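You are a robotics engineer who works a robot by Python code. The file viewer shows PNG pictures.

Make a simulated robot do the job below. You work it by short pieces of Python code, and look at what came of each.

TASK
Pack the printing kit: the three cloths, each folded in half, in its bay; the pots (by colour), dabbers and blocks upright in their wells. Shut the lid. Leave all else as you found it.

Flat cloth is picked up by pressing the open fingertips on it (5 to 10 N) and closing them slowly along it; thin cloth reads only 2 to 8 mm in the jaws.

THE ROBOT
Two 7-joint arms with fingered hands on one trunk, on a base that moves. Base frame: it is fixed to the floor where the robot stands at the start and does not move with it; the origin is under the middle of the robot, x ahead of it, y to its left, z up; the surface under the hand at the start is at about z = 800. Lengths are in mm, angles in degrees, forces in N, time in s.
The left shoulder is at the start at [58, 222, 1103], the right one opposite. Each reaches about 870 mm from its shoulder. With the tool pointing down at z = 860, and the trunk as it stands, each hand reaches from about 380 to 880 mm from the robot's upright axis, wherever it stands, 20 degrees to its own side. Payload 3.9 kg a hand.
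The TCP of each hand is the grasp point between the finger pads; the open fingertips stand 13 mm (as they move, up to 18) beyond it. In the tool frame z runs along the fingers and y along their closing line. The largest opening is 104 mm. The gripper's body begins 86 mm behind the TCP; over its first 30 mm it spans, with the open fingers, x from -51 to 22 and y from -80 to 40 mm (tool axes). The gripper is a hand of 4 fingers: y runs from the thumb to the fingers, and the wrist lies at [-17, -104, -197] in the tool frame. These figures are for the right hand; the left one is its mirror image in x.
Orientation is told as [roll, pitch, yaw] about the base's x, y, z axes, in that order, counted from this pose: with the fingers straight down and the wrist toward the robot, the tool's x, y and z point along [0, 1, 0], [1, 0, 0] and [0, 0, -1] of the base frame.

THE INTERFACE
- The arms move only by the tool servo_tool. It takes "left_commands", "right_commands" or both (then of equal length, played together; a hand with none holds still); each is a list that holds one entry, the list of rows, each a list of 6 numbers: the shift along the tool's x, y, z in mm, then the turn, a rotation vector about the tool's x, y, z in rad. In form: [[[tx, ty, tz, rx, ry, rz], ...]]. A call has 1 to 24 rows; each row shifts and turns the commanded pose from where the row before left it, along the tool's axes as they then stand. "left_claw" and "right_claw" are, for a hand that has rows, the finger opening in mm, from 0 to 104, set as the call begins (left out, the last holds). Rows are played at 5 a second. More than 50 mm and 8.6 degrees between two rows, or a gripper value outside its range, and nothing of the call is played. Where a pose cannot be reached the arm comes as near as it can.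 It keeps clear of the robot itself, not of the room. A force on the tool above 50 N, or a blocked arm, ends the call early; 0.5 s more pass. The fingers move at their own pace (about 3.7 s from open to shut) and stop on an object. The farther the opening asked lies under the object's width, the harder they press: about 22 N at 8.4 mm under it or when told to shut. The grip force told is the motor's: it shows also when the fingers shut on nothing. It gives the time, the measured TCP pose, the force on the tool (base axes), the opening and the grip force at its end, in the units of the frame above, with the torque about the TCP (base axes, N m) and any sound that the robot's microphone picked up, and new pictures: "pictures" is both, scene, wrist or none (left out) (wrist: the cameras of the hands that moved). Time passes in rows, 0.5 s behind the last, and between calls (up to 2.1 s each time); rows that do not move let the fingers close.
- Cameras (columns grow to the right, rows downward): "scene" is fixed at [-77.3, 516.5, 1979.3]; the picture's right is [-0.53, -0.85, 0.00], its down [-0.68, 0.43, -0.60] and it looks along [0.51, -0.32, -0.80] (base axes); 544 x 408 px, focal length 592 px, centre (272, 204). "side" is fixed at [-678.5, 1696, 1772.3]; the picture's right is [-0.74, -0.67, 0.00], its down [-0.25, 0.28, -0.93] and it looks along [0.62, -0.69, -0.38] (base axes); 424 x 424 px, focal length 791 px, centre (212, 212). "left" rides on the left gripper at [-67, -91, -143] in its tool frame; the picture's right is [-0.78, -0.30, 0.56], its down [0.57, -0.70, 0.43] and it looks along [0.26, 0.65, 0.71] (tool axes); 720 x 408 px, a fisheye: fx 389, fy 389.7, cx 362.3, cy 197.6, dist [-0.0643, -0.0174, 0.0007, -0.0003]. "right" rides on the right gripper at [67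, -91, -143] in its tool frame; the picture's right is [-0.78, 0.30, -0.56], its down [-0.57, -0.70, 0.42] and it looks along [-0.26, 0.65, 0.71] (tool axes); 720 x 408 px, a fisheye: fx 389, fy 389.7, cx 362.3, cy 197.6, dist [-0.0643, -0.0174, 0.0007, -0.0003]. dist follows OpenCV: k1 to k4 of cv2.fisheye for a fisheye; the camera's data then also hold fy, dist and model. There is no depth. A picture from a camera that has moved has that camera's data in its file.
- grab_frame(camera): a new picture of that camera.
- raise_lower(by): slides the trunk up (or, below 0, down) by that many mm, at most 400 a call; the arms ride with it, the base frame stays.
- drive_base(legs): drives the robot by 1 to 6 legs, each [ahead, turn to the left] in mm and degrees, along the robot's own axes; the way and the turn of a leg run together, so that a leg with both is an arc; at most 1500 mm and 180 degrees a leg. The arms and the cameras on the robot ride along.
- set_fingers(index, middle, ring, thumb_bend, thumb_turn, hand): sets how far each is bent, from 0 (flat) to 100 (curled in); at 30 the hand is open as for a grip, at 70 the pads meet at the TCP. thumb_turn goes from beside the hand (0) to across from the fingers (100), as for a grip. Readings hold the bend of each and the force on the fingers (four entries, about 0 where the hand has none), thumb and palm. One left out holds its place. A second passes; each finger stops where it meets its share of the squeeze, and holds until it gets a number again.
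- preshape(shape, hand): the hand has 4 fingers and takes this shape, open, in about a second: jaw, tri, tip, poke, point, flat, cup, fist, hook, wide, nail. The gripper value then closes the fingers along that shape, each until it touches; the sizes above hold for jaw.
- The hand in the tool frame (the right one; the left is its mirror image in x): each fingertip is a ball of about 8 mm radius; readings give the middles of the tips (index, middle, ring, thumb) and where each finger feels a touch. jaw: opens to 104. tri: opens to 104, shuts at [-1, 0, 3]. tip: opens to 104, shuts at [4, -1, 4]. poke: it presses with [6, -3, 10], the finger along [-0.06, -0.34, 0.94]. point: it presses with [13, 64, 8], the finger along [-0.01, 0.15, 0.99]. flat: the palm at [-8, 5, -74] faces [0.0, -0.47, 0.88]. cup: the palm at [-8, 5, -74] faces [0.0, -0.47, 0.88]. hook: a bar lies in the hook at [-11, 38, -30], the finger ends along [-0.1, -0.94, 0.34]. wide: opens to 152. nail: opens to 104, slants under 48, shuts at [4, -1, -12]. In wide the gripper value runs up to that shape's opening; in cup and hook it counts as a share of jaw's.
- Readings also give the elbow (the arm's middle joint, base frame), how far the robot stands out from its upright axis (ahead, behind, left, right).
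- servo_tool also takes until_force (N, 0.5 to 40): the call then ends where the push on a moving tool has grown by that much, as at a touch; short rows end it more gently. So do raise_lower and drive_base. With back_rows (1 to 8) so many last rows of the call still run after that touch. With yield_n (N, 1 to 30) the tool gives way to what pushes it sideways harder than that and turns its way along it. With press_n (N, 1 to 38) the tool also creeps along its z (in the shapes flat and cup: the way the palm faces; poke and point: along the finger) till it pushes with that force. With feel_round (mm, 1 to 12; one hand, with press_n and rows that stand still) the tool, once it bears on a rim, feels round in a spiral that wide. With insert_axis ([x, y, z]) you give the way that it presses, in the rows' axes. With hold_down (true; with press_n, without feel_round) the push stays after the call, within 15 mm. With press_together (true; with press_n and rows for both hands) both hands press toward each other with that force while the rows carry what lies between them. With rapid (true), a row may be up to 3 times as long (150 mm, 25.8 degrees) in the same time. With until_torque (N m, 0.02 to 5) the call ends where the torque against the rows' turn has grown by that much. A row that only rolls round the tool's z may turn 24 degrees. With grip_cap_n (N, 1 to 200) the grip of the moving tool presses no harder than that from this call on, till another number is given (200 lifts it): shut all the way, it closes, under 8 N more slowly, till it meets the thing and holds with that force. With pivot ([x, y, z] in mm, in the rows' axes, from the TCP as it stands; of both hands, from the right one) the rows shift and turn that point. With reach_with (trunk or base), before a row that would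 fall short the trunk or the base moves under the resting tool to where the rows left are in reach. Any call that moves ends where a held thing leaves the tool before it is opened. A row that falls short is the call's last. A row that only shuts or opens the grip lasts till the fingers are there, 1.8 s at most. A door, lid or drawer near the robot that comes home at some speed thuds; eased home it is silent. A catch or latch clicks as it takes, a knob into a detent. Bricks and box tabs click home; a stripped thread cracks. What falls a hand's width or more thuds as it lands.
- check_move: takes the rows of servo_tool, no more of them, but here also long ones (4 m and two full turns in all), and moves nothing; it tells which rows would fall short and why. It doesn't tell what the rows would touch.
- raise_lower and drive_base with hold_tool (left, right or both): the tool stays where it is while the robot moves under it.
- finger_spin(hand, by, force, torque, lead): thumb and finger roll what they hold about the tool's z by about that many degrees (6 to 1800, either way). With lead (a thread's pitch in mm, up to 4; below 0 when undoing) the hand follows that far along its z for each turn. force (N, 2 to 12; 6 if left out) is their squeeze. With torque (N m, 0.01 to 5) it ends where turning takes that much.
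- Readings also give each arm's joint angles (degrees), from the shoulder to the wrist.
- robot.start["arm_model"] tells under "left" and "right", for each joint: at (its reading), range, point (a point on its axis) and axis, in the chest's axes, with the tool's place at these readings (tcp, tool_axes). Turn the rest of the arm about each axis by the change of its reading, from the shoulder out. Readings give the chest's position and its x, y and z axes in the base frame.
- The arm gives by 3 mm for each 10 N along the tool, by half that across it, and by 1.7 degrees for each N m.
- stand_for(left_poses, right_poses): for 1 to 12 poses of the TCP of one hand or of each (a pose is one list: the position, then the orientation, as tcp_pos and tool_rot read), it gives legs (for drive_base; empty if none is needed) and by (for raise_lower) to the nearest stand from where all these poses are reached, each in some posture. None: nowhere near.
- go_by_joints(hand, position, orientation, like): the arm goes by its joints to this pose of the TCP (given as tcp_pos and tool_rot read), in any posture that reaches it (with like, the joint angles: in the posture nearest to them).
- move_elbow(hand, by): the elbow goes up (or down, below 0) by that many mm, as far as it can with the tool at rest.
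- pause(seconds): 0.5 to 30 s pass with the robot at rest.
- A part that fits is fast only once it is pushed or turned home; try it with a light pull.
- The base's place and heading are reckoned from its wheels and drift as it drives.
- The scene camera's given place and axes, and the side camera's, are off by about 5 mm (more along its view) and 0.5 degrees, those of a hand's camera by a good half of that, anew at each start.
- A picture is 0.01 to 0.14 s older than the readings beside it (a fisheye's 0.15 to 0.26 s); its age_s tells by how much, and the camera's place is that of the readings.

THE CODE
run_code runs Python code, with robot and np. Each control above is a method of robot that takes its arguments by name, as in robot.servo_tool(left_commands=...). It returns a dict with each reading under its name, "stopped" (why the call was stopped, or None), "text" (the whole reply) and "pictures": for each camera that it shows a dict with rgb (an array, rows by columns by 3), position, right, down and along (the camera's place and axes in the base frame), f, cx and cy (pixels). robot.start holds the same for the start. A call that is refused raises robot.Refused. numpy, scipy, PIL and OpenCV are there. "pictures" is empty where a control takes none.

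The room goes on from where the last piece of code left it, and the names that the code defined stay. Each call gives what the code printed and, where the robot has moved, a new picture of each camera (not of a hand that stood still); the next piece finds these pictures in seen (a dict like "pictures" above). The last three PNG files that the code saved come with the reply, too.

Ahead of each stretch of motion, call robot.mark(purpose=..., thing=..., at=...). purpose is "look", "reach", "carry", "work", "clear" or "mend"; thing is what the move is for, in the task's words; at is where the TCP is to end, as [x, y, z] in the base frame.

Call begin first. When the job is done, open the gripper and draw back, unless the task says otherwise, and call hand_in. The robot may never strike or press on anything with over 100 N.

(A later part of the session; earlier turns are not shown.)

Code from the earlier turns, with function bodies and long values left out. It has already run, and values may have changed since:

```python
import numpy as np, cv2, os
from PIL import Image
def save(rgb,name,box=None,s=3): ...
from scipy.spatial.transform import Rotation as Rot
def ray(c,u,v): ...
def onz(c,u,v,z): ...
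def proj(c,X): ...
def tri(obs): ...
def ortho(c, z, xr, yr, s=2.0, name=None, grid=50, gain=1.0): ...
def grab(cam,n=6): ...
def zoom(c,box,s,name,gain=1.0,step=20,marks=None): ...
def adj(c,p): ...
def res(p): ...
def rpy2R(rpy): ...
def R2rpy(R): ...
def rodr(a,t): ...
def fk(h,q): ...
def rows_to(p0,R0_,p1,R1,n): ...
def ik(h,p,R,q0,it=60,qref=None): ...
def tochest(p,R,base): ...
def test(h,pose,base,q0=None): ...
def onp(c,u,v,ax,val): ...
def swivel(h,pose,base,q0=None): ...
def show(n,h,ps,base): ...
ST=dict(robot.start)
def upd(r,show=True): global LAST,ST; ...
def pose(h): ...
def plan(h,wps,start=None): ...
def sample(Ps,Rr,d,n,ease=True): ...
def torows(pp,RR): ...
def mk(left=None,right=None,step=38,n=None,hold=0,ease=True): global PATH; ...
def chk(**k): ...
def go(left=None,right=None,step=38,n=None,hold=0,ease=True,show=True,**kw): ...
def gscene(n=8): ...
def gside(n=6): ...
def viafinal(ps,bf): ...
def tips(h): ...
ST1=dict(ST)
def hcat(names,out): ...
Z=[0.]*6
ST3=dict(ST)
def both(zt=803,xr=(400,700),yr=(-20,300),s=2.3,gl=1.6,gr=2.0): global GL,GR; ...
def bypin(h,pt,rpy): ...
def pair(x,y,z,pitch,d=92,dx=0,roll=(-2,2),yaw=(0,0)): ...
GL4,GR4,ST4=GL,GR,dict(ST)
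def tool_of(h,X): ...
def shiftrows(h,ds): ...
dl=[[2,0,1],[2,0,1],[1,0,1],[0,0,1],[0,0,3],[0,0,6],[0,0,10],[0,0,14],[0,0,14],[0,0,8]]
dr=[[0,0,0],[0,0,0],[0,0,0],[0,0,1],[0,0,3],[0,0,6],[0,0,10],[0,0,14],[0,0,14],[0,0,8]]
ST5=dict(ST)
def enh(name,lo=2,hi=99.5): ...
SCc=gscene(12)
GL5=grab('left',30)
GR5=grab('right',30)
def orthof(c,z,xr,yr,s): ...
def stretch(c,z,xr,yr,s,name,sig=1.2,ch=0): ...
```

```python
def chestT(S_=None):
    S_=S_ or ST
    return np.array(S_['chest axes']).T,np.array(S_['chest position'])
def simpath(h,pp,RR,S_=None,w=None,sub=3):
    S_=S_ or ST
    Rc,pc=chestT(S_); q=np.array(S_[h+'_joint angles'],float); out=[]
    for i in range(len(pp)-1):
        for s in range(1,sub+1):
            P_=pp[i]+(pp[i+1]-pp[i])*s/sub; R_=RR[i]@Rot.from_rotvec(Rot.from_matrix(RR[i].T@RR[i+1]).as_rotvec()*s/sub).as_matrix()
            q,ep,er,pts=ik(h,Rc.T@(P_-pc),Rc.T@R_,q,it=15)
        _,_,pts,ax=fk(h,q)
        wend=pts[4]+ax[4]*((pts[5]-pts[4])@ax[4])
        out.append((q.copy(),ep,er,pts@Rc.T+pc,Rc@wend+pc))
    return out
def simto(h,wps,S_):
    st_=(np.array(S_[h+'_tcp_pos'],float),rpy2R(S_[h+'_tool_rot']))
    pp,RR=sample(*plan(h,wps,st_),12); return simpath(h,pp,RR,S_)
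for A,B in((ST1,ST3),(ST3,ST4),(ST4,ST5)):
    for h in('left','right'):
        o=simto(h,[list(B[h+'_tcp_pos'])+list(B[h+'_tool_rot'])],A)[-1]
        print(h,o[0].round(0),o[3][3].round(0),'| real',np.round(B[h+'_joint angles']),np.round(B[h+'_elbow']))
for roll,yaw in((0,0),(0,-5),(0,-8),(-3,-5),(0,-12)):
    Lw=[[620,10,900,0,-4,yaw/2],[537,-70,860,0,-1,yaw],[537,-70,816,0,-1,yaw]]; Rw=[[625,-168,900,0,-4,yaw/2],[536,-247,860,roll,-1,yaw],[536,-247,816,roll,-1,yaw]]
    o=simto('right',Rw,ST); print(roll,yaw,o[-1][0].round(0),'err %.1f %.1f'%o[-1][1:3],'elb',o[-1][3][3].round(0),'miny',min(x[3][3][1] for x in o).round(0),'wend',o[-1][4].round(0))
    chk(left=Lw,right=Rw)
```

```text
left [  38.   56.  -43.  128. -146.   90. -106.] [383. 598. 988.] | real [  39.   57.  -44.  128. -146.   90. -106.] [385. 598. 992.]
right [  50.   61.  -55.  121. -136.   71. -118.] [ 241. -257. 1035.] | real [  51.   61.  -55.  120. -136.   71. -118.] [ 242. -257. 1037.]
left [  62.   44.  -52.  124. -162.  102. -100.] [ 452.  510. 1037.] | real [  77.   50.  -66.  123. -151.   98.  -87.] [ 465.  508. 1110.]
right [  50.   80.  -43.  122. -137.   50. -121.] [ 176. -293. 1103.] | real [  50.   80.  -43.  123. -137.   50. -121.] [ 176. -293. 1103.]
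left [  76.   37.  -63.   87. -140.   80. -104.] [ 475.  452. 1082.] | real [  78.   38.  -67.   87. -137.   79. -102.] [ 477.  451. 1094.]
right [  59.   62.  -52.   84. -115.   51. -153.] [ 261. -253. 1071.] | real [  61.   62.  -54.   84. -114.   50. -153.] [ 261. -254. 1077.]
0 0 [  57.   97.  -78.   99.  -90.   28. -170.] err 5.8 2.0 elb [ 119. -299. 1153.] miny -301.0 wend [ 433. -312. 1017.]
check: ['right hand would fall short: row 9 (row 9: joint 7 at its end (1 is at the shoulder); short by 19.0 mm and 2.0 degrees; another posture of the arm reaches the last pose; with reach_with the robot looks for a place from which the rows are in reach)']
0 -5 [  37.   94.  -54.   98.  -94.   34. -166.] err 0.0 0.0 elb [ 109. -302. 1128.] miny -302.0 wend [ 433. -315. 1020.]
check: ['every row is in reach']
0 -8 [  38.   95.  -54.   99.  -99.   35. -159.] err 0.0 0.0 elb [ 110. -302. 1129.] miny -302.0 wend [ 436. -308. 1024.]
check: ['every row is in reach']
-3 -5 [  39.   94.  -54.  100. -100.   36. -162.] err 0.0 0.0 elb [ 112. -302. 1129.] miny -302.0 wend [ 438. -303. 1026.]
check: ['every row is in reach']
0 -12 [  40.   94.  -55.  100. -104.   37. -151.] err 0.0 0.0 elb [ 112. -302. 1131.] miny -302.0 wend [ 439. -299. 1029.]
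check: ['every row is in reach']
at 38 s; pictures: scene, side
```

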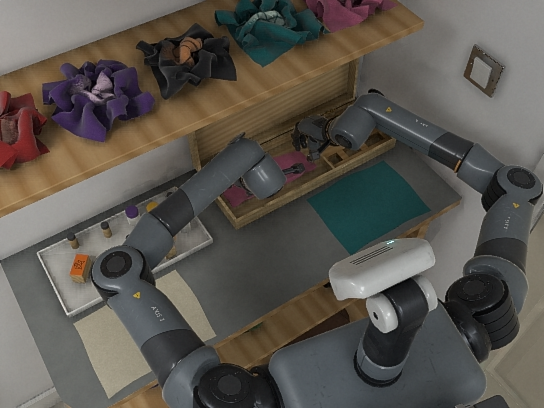

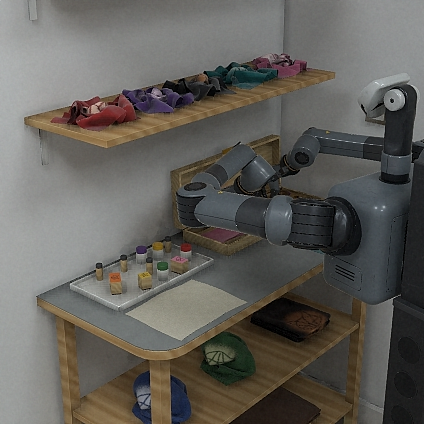

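```python
robot.mark(purpose='reach',thing='teal cloth',at=[536,-160,816])
k=dict(left=[[620,15,895,-1,-4,-2],[540,-71,850,0,-1,-4]],right=[[625,-162,895,1,-4,-3],[538,-247,850,0,-1,-6]],step=30)
if chk(**k):
    r=go(**k,left_claw=44,right_claw=44); both(zt=803,xr=(400,700),yr=(-320,0),s=2.3)
```

```text
check: ['every row is in reach']
t 41.1 stopped: None base [57.2, 220.7, -10.8] chest z 1099.9 out [620.0, 240.0, 290.0, 570.0]
  left [540.3, -71.2, 849.0] [0.3, -1.2, -3.8] F [0.1, 0.1, 0.2] w 42.3 gf 0.0 
      q [84.3, 6.7, -69.4, 70.5, -137.6, 88.7, -94.4] elb [448.9, 294.0, 1077.0]
  right [539.1, -245.8, 850.0] [-0.2, -1.2, -6.2] F [-0.2, -0.1, 0.1] w 43.0 gf 0.0 
      q [39.4, 96.7, -52.1, 99.8, -93.5, 37.3, -164.4] elb [105.0, -300.9, 1141.9]
  >> left joints allow a turn about the tool's z of: [60.0, -30.0] | right joints allow a turn about the tool's z of: [350.0, 0.0]
at 41 s; pictures: scene, right, left, side, a.png, b.png, c.png
```

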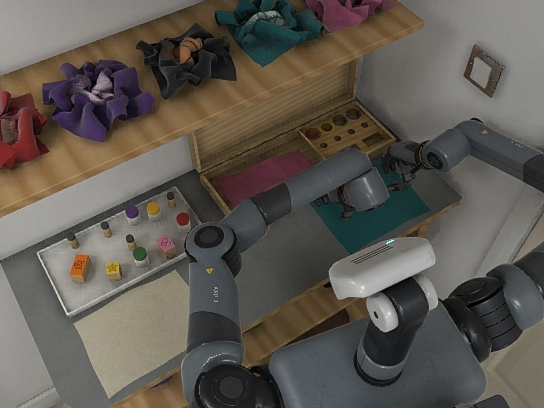

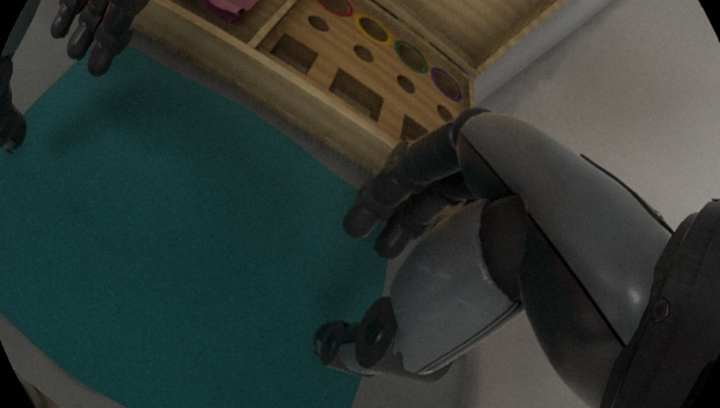

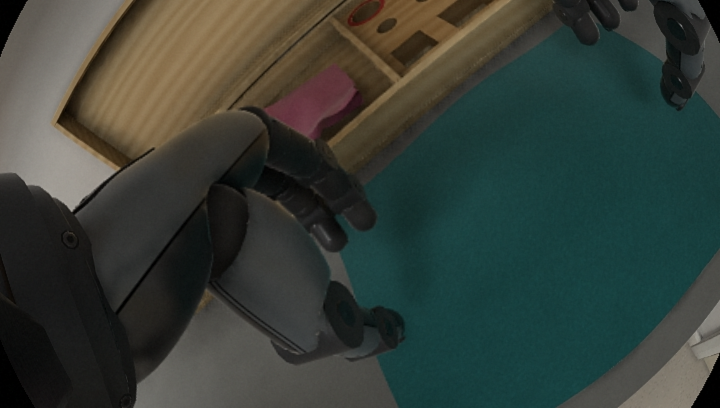

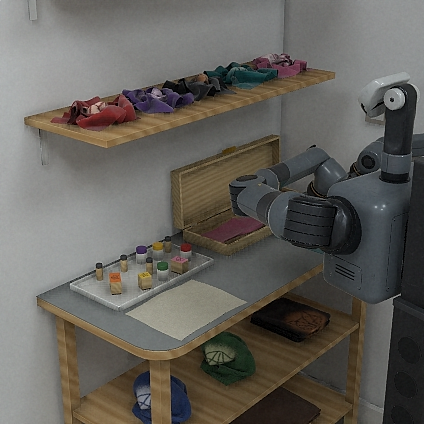

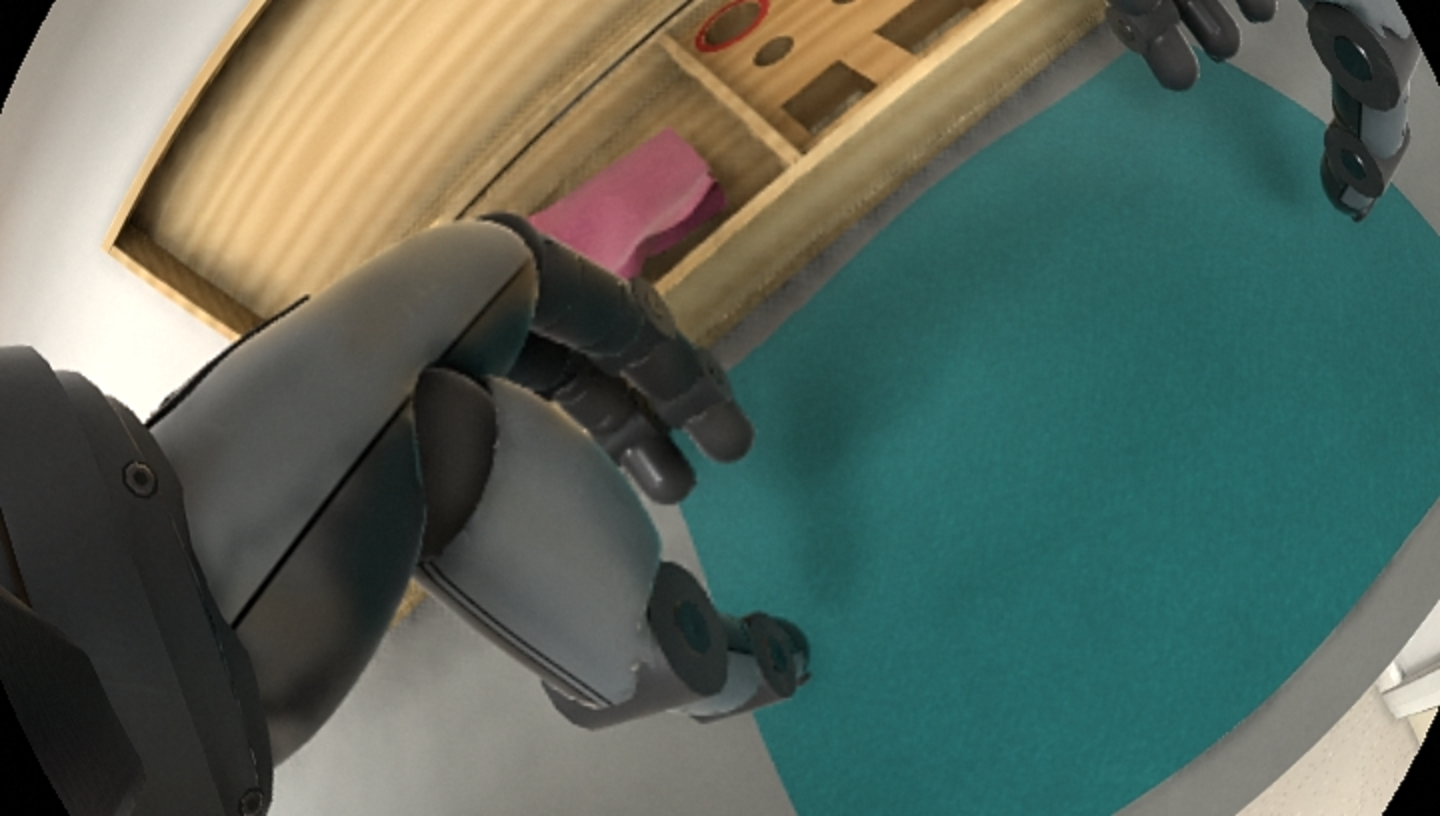

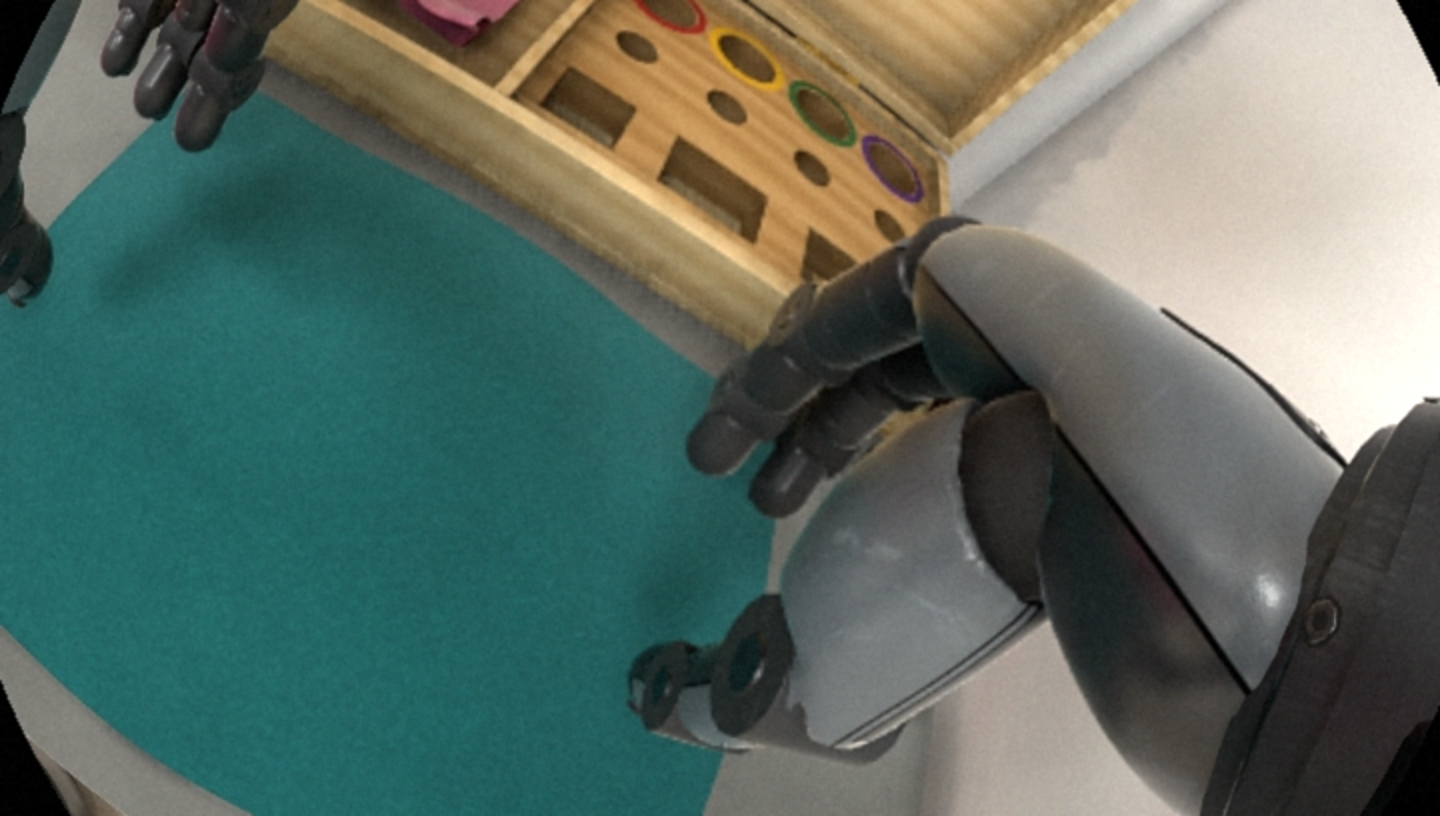

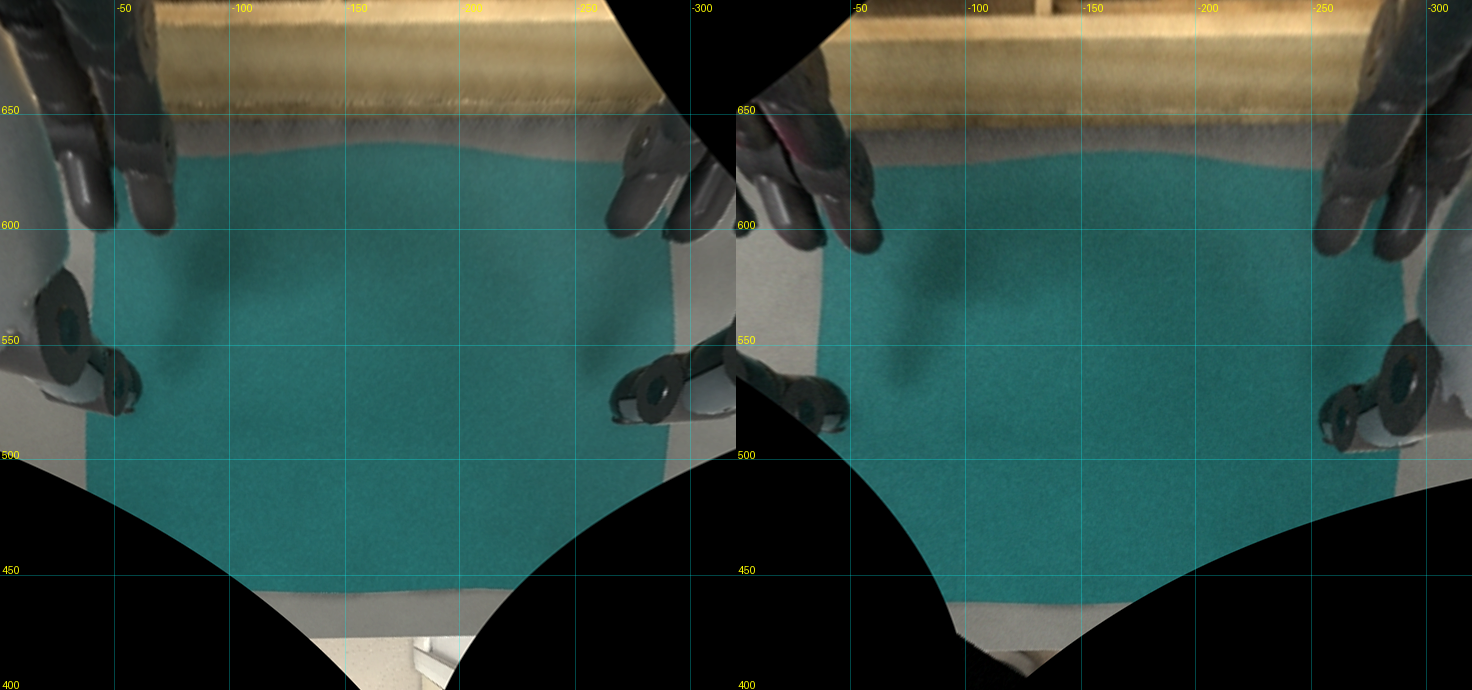

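```python
GL6=grab('left',16);GR6=grab('right',16);ST6=dict(ST)
zoom(GL6,(255,45,385,150),10,'a.png',1.8,0)
zoom(GR6,(180,0,290,50),12,'b.png',2.4,0)
SCc=gscene(16);SDc=gside(16)
zoom(SCc,(205,135,335,220),7,'t1.png',1.7,0);zoom(SDc,(190,200,280,260),8,'t2.png',1.7,0);hcat(['t1.png','t2.png'],'c.png')
```

```text
at 41 s; pictures: a.png, b.png, c.png
```

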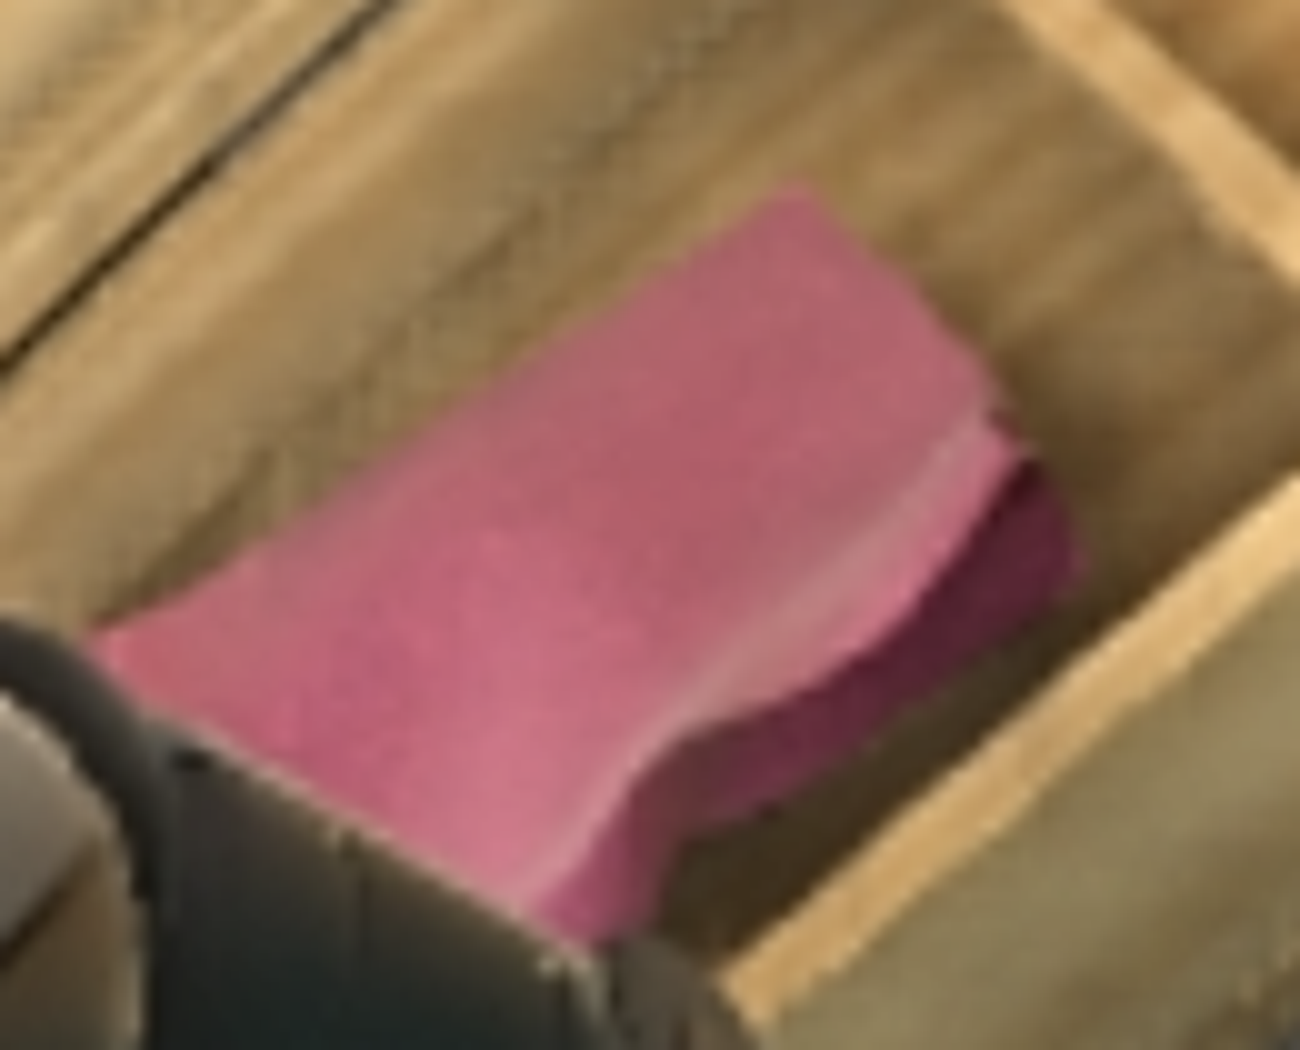

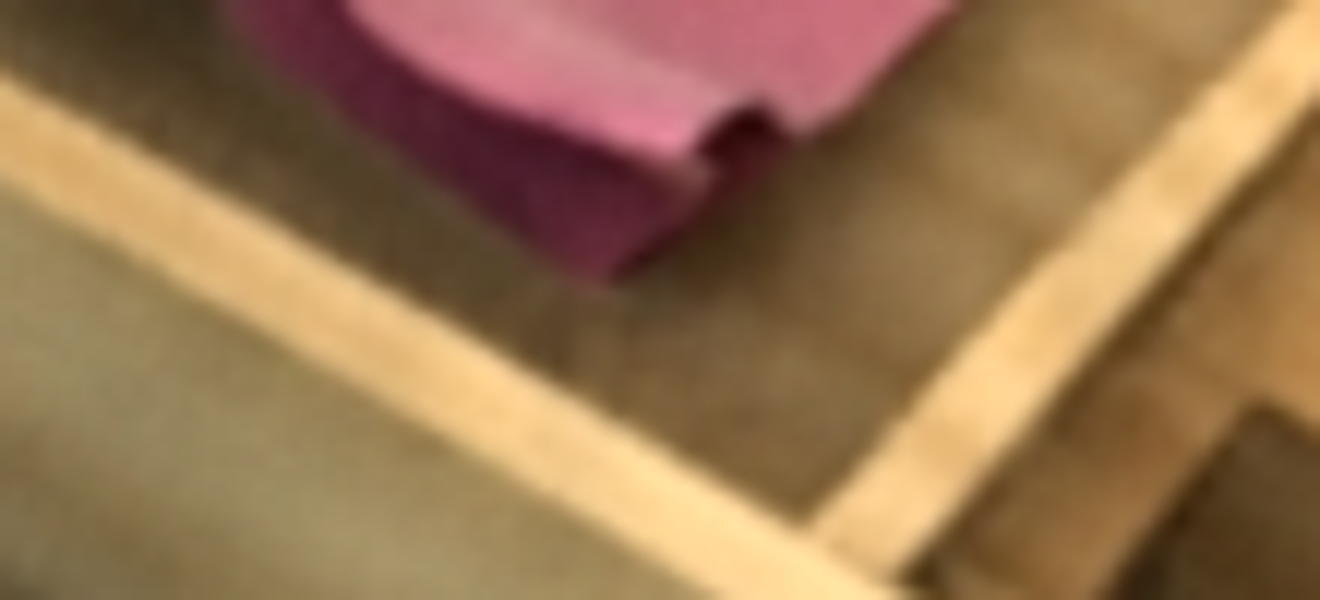

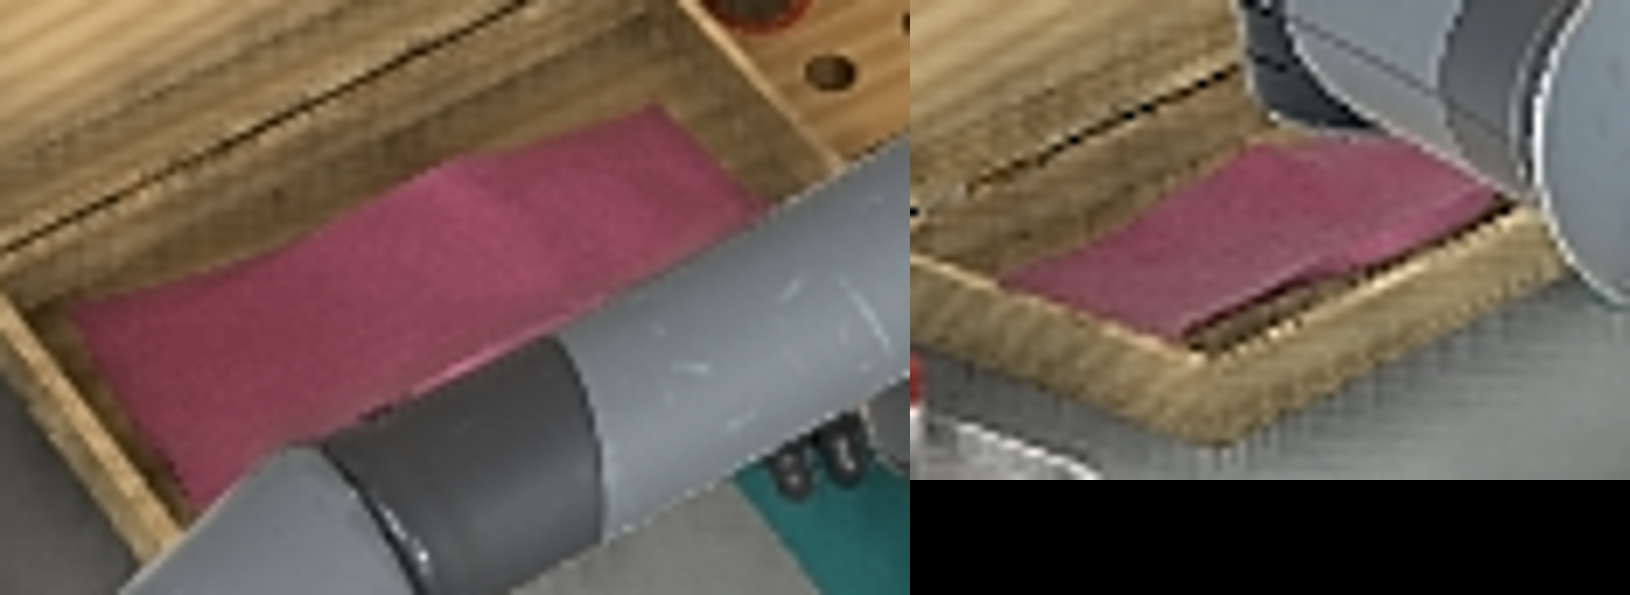

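```python
for n,a,b in(('flap corner',(363.5,102.5),(230,24)),('crease corner',(358,90),(239,15)),('divider front',(402,77.5),(249,46))):
    print(n,tri([(GL6,*a),(GR6,*b)]))
for z in(809,812,815): print(z,onz(GL6,363.5,102.5,z),onz(GR6,230,24,z),onz(GL6,323.5,129,z))
print('crease corner',tri([(GL6,358,90),(GL5,1356/2,238/2)]),tri([(GR6,239,15),(GR5,681/2,723/2)]))
print('hem corner',tri([(GL6,334.5,63),(GL5,1213/2,153/2)]))
print('hump',tri([(GL6,263.5,108.5),(GL5,1033/2,235/2)]))
```

```text
flap corner (array([ 678.7, -113.9,  822.6]), [0.26184972474750956, 0.2618497247474609])
crease corner (array([ 675.6, -117.6,  835.9]), [0.5376507350566251, 0.5376507350565692])
divider front (array([ 620.4, -144.1,  859.8]), [0.215214364923103, 0.21521436492331153])
809 [ 698.4 -112.3  809. ] [ 696.5 -109.5  809. ] [707.5 -72.2 809. ]
812 [ 694.1 -112.6  812. ] [ 692.4 -110.5  812. ] [703.1 -73.2 812. ]
815 [ 689.9 -113.   815. ] [ 688.4 -111.5  815. ] [698.7 -74.2 815. ]
crease corner (array([ 689.2, -116.5,  827.5]), [0.14254714197066726, 0.1425471419705854]) (array([ 683.1, -114.9,  828.8]), [1.289183460347232, 1.2891834603472625])
hem corner (array([ 768.5, -113.3,  816.4]), [0.14782077639867588, 0.14782077639890093])
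hump (array([784.2, -29.6, 823.4]), [1.7183206924316516, 1.7183206924314376])
at 41 s; pictures: none, as the robot has not moved
```

```python
k=dict(left=[[535.5,-75,824,0.3,-1,-4]],right=[[534.5,-250,823,0,-1,-7]],step=12)
if chk(**k):
    r=go(**k,show=False)
    r=upd(robot.servo_tool(left_commands=[[Z]*8],right_commands=[[Z]*8],press_n=5.5))
    print(ST['left_torque'],ST['right_torque'],ST['left_fingertips'],ST['right_fingertips'])
```

```text
check: ['every row is in reach']
t 44.1 stopped: None base [57.2, 220.7, -10.8] chest z 1099.9 out [620.0, 240.0, 300.0, 570.0]
  left [535.8, -75.4, 818.1] [0.2, -1.1, -4.3] F [0.9, 0.2, 5.6] w 44.4 gf 0.1 
      q [82.5, 4.7, -71.9, 68.3, -139.0, 85.8, -93.3] elb [444.0, 288.0, 1064.9]
  right [533.7, -249.5, 814.9] [0.0, -0.6, -6.7] F [-0.1, -0.5, 4.8] w 43.6 gf 0.2 
      q [37.1, 94.3, -53.7, 98.1, -96.1, 34.4, -163.5] elb [108.9, -302.1, 1129.1]
  >> left joints allow a turn about the tool's z of: [60.0, -30.0] | right joints allow a turn about the tool's z of: [350.0, 0.0]
[-0.01, 0.2, -0.01] [0.0, 0.13, 0.0] [[-8.8, 29.1, 4.1], [10.9, 30.0, 3.4], [32.4, 29.6, 0.4], [-0.7, -30.2, 3.0]] [[9.1, 30.2, 3.7], [-11.6, 29.8, 4.1], [-31.9, 29.7, 0.8], [-0.4, -31.1, 3.1]]
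at 44 s; pictures: scene, right, left, side
```

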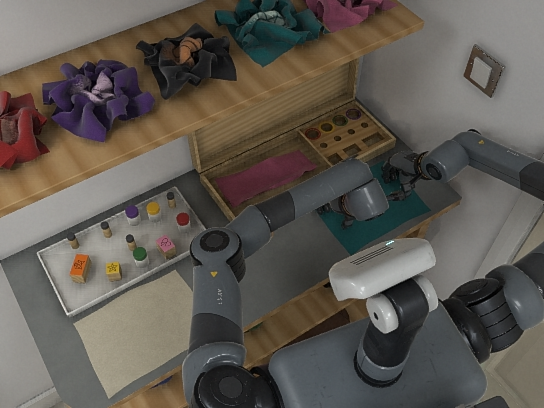

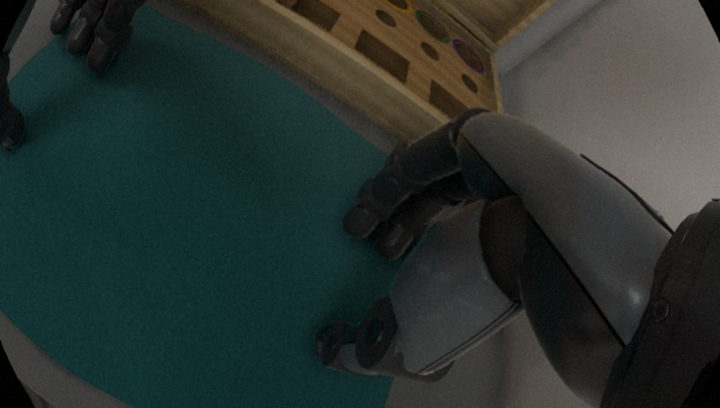

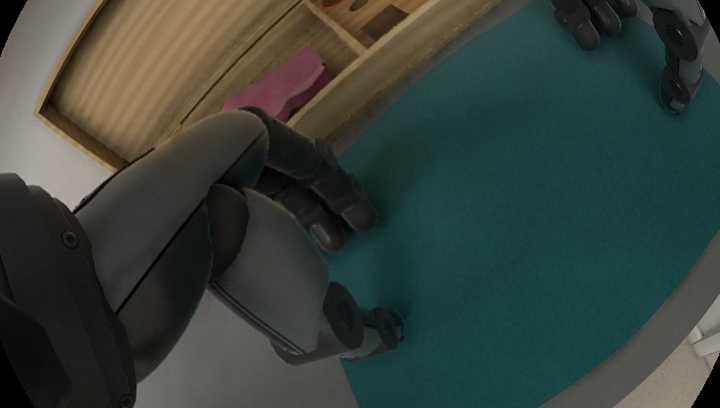

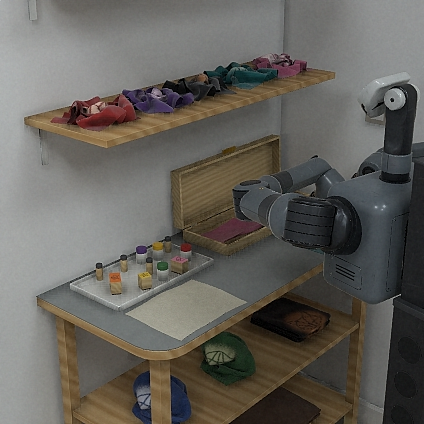

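```python
robot.mark(purpose='work',thing='teal cloth',at=[535,-162,816])
tl=lambda a:[0,0,0,float(np.radians(a)),0,0]
r=upd(robot.servo_tool(left_commands=[[tl(.5),tl(.4),Z]],right_commands=[[tl(.3),tl(.3),Z]],press_n=5.5),False)
print(ST['left_torque'],ST['right_torque'],ST['left_wrist_force'],ST['right_wrist_force'],ST['left_tool_rot'],ST['right_tool_rot'])
```

```text
[0.03, -0.13, -0.02] [0.05, 0.03, -0.04] [0.9, -0.3, 5.5] [-0.4, -0.5, 6.8] [0.0, -0.3, -4.3] [0.3, -0.5, -6.8]
at 45 s; pictures: scene, side
```

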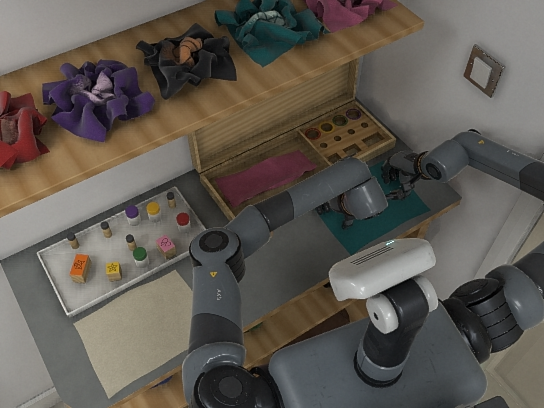

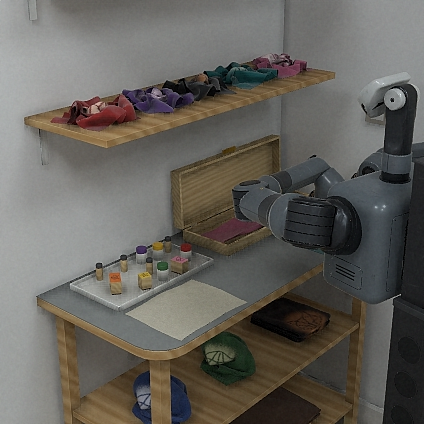

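```python
r=upd(robot.servo_tool(left_commands=[[tl(-.3)]+[Z]*10],right_commands=[[Z]*11],left_claw=0,right_claw=0,press_n=5.5))
print(ST['left_fingertips'],ST['right_fingertips'],ST['left_finger forces'],ST['right_finger forces'])
both(zt=803,xr=(400,700),yr=(-320,0),s=2.3,gl=2,gr=2.6)
```

```text
t 47.9 stopped: None base [57.2, 220.7, -10.8] chest z 1099.8 out [600.0, 240.0, 300.0, 570.0]
  left [534.2, -75.6, 818.8] [0.0, 0.1, -4.4] F [-1.4, -0.5, 5.8] w 0.0 gf 22.5 
      q [82.3, 4.8, -71.3, 68.0, -138.1, 85.6, -94.0] elb [444.0, 289.0, 1064.0]
  right [534.2, -248.5, 814.4] [0.3, -0.4, -6.6] F [0.6, 1.1, 3.9] w 0.0 gf 22.0 
      q [37.1, 94.0, -53.6, 97.8, -95.6, 34.6, -164.0] elb [109.9, -301.9, 1128.1]
  >> left joints allow a turn about the tool's z of: [60.0, -30.0] | right joints allow a turn about the tool's z of: [350.0, 0.0]
[[-8.7, 20.2, 2.5], [11.3, 1.9, 4.9], [30.3, 4.2, 0.3], [0.4, -9.3, 3.6]] [[6.7, 1.3, 3.9], [-11.6, -0.1, 4.1], [-28.5, -1.1, 0.5], [-2.1, -4.9, 2.1]] [0.0, 0.0, 0.0, 0.0, 0.2, 0.0] [0.1, 0.0, 0.1, 0.1, 0.1, 0.0]
at 48 s; pictures: scene, right, left, side, a.png, b.png, c.png
```

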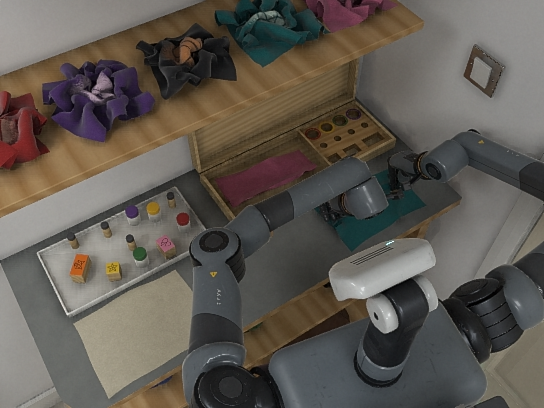

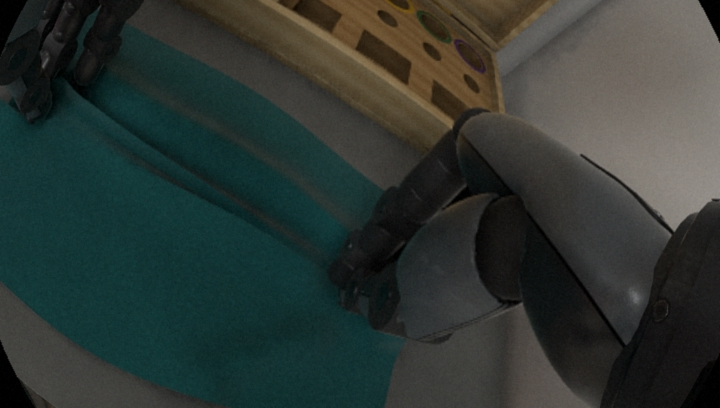

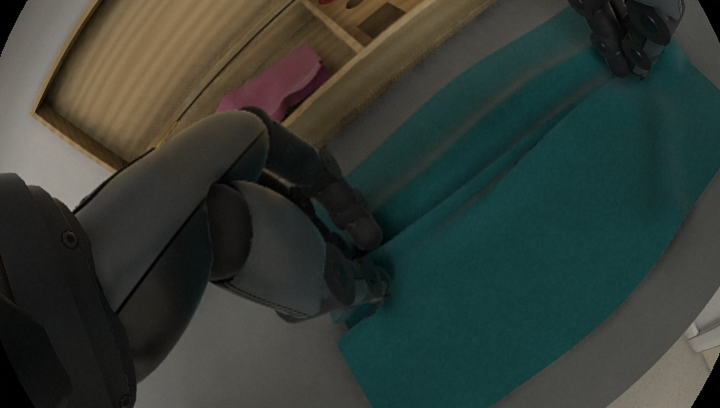

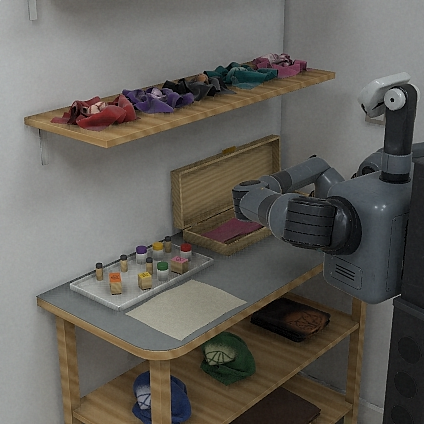

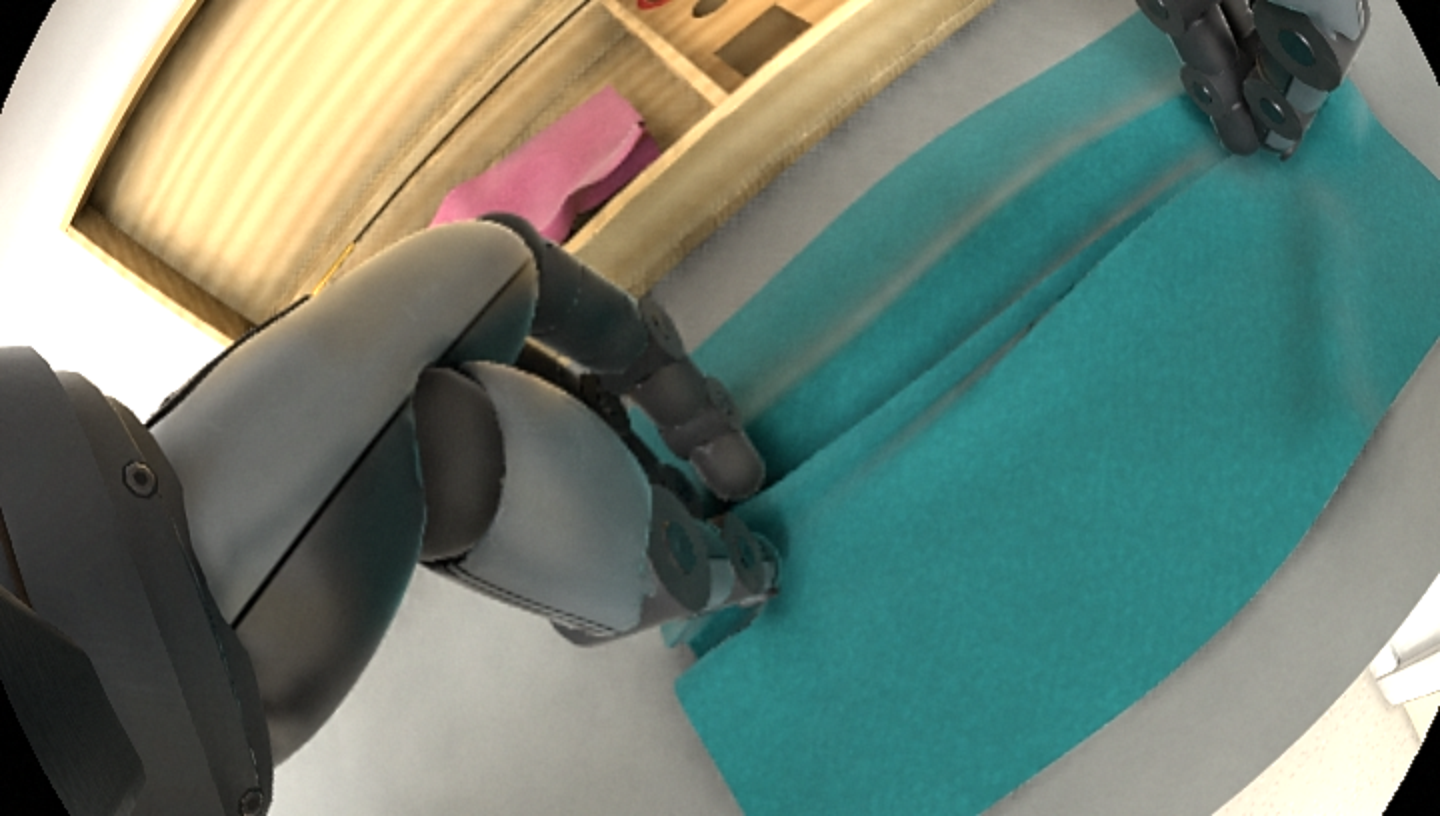

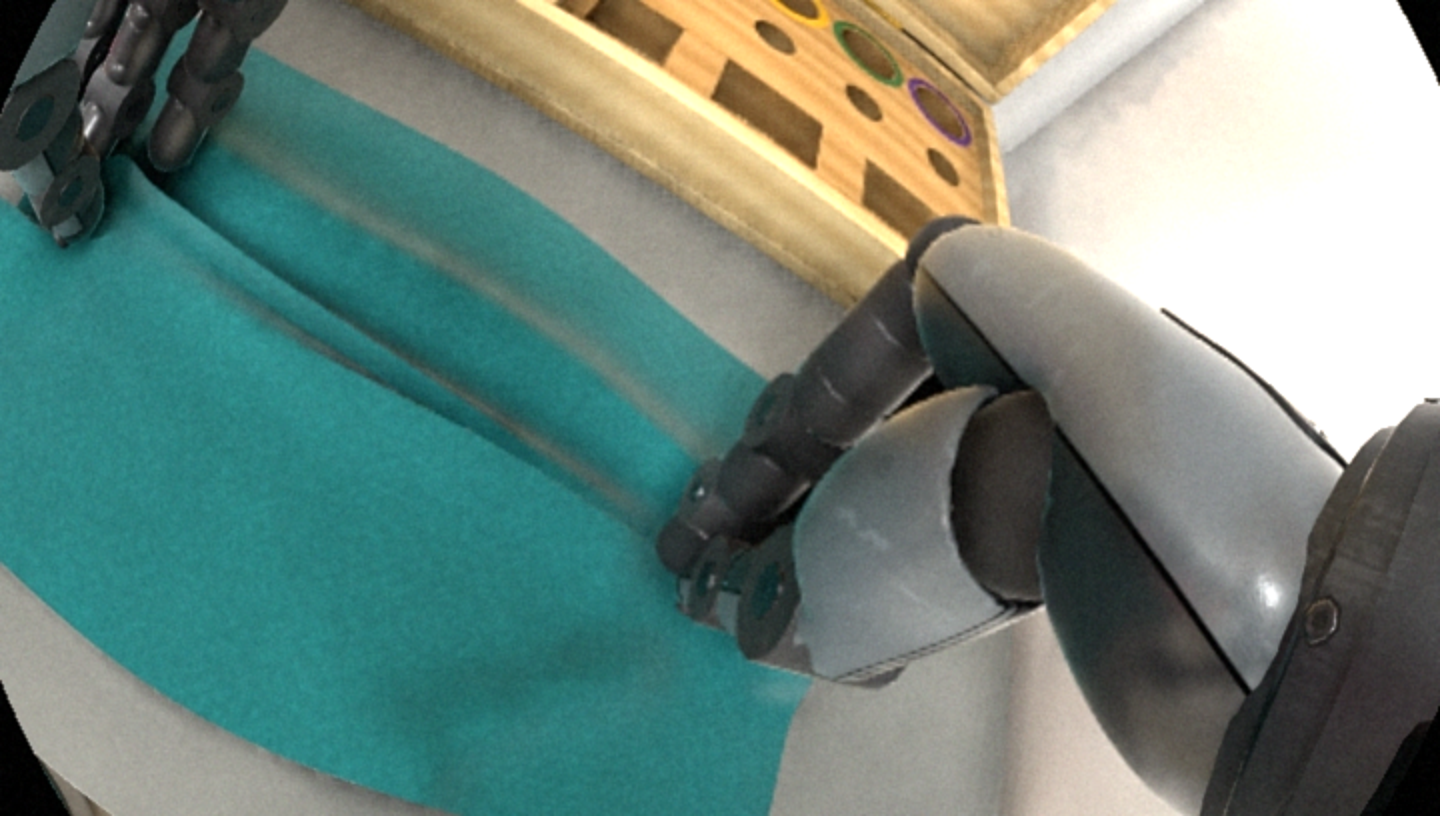

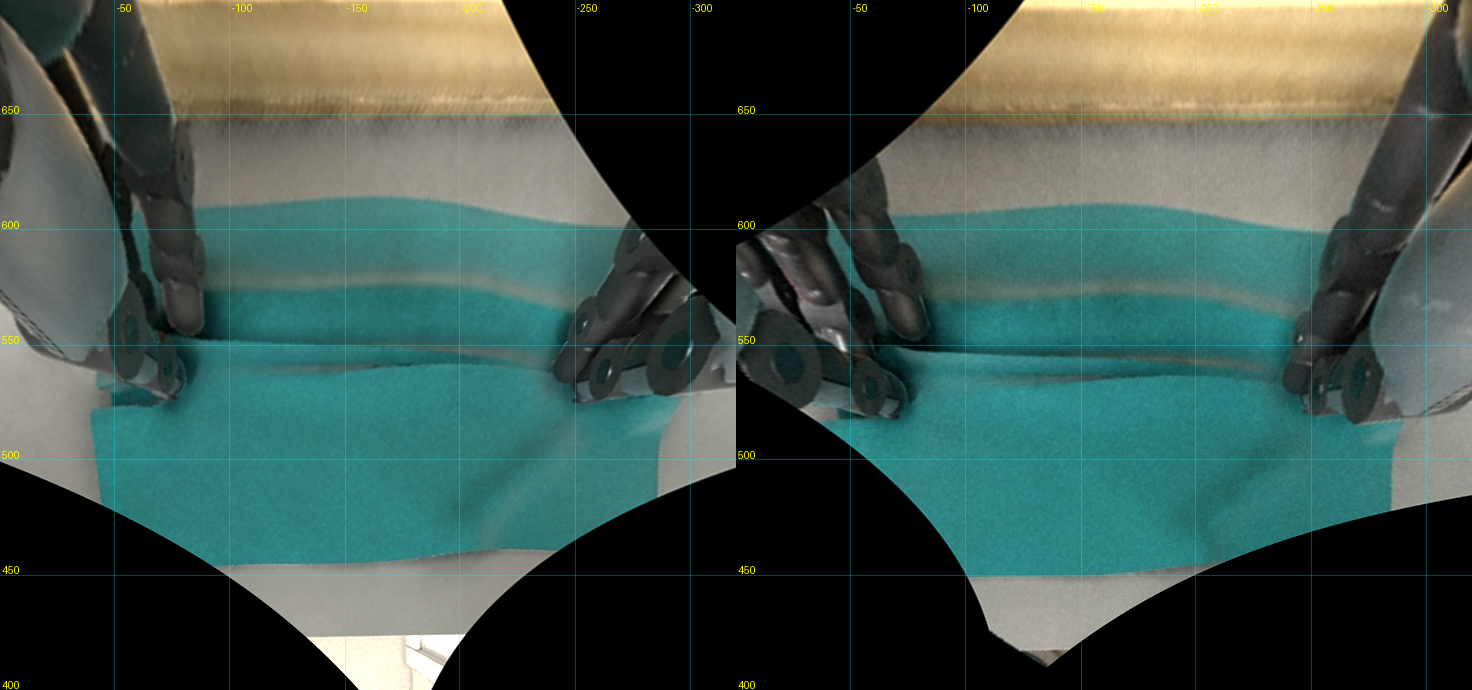

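```python
robot.mark(purpose='carry',thing='teal cloth',at=[685,9,835])
k=dict(left=[[534.2,-75.6,840,0,0,-4.4],[536,-70,866,0,-2,-4.4]],right=[[534.2,-248.5,837,.3,-.4,-6.6],[536,-243,863,0,-2,-6.6]],step=7)
if chk(**k):
    r=go(**k); print(ST['left_fingertips'],ST['right_fingertips']); both(zt=803,xr=(400,700),yr=(-320,0),s=2.3,gl=2,gr=2.6)
```

```text
check: ['every row is in reach']
t 50.2 stopped: None base [57.2, 220.7, -10.8] chest z 1099.7 out [600.0, 240.0, 290.0, 570.0]
  left [537.8, -70.1, 861.8] [0.4, -2.2, -4.3] F [0.3, 0.0, 0.3] w 0.0 gf 22.2 
      q [86.2, 7.8, -69.9, 72.4, -136.3, 89.4, -93.8] elb [450.9, 296.1, 1087.9]
  right [535.4, -244.5, 860.4] [-0.2, -2.0, -6.7] F [-0.6, -0.2, 0.0] w 0.0 gf 2.9 
      q [38.8, 98.7, -50.9, 101.6, -93.4, 37.0, -162.9] elb [99.1, -299.9, 1150.0]
  >> left joints allow a turn about the tool's z of: [60.0, -30.0] | right joints allow a turn about the tool's z of: [340.0, 0.0]
[[-8.1, 13.9, 2.2], [11.7, 1.3, 4.6], [30.1, 4.8, -0.2], [-1.8, 0.1, 1.4]] [[7.0, 5.1, 3.8], [-10.4, 2.9, 4.6], [-29.4, 4.0, 0.0], [-0.7, -5.7, 1.0]]
at 50 s; pictures: scene, right, left, side, a.png, b.png, c.png
```

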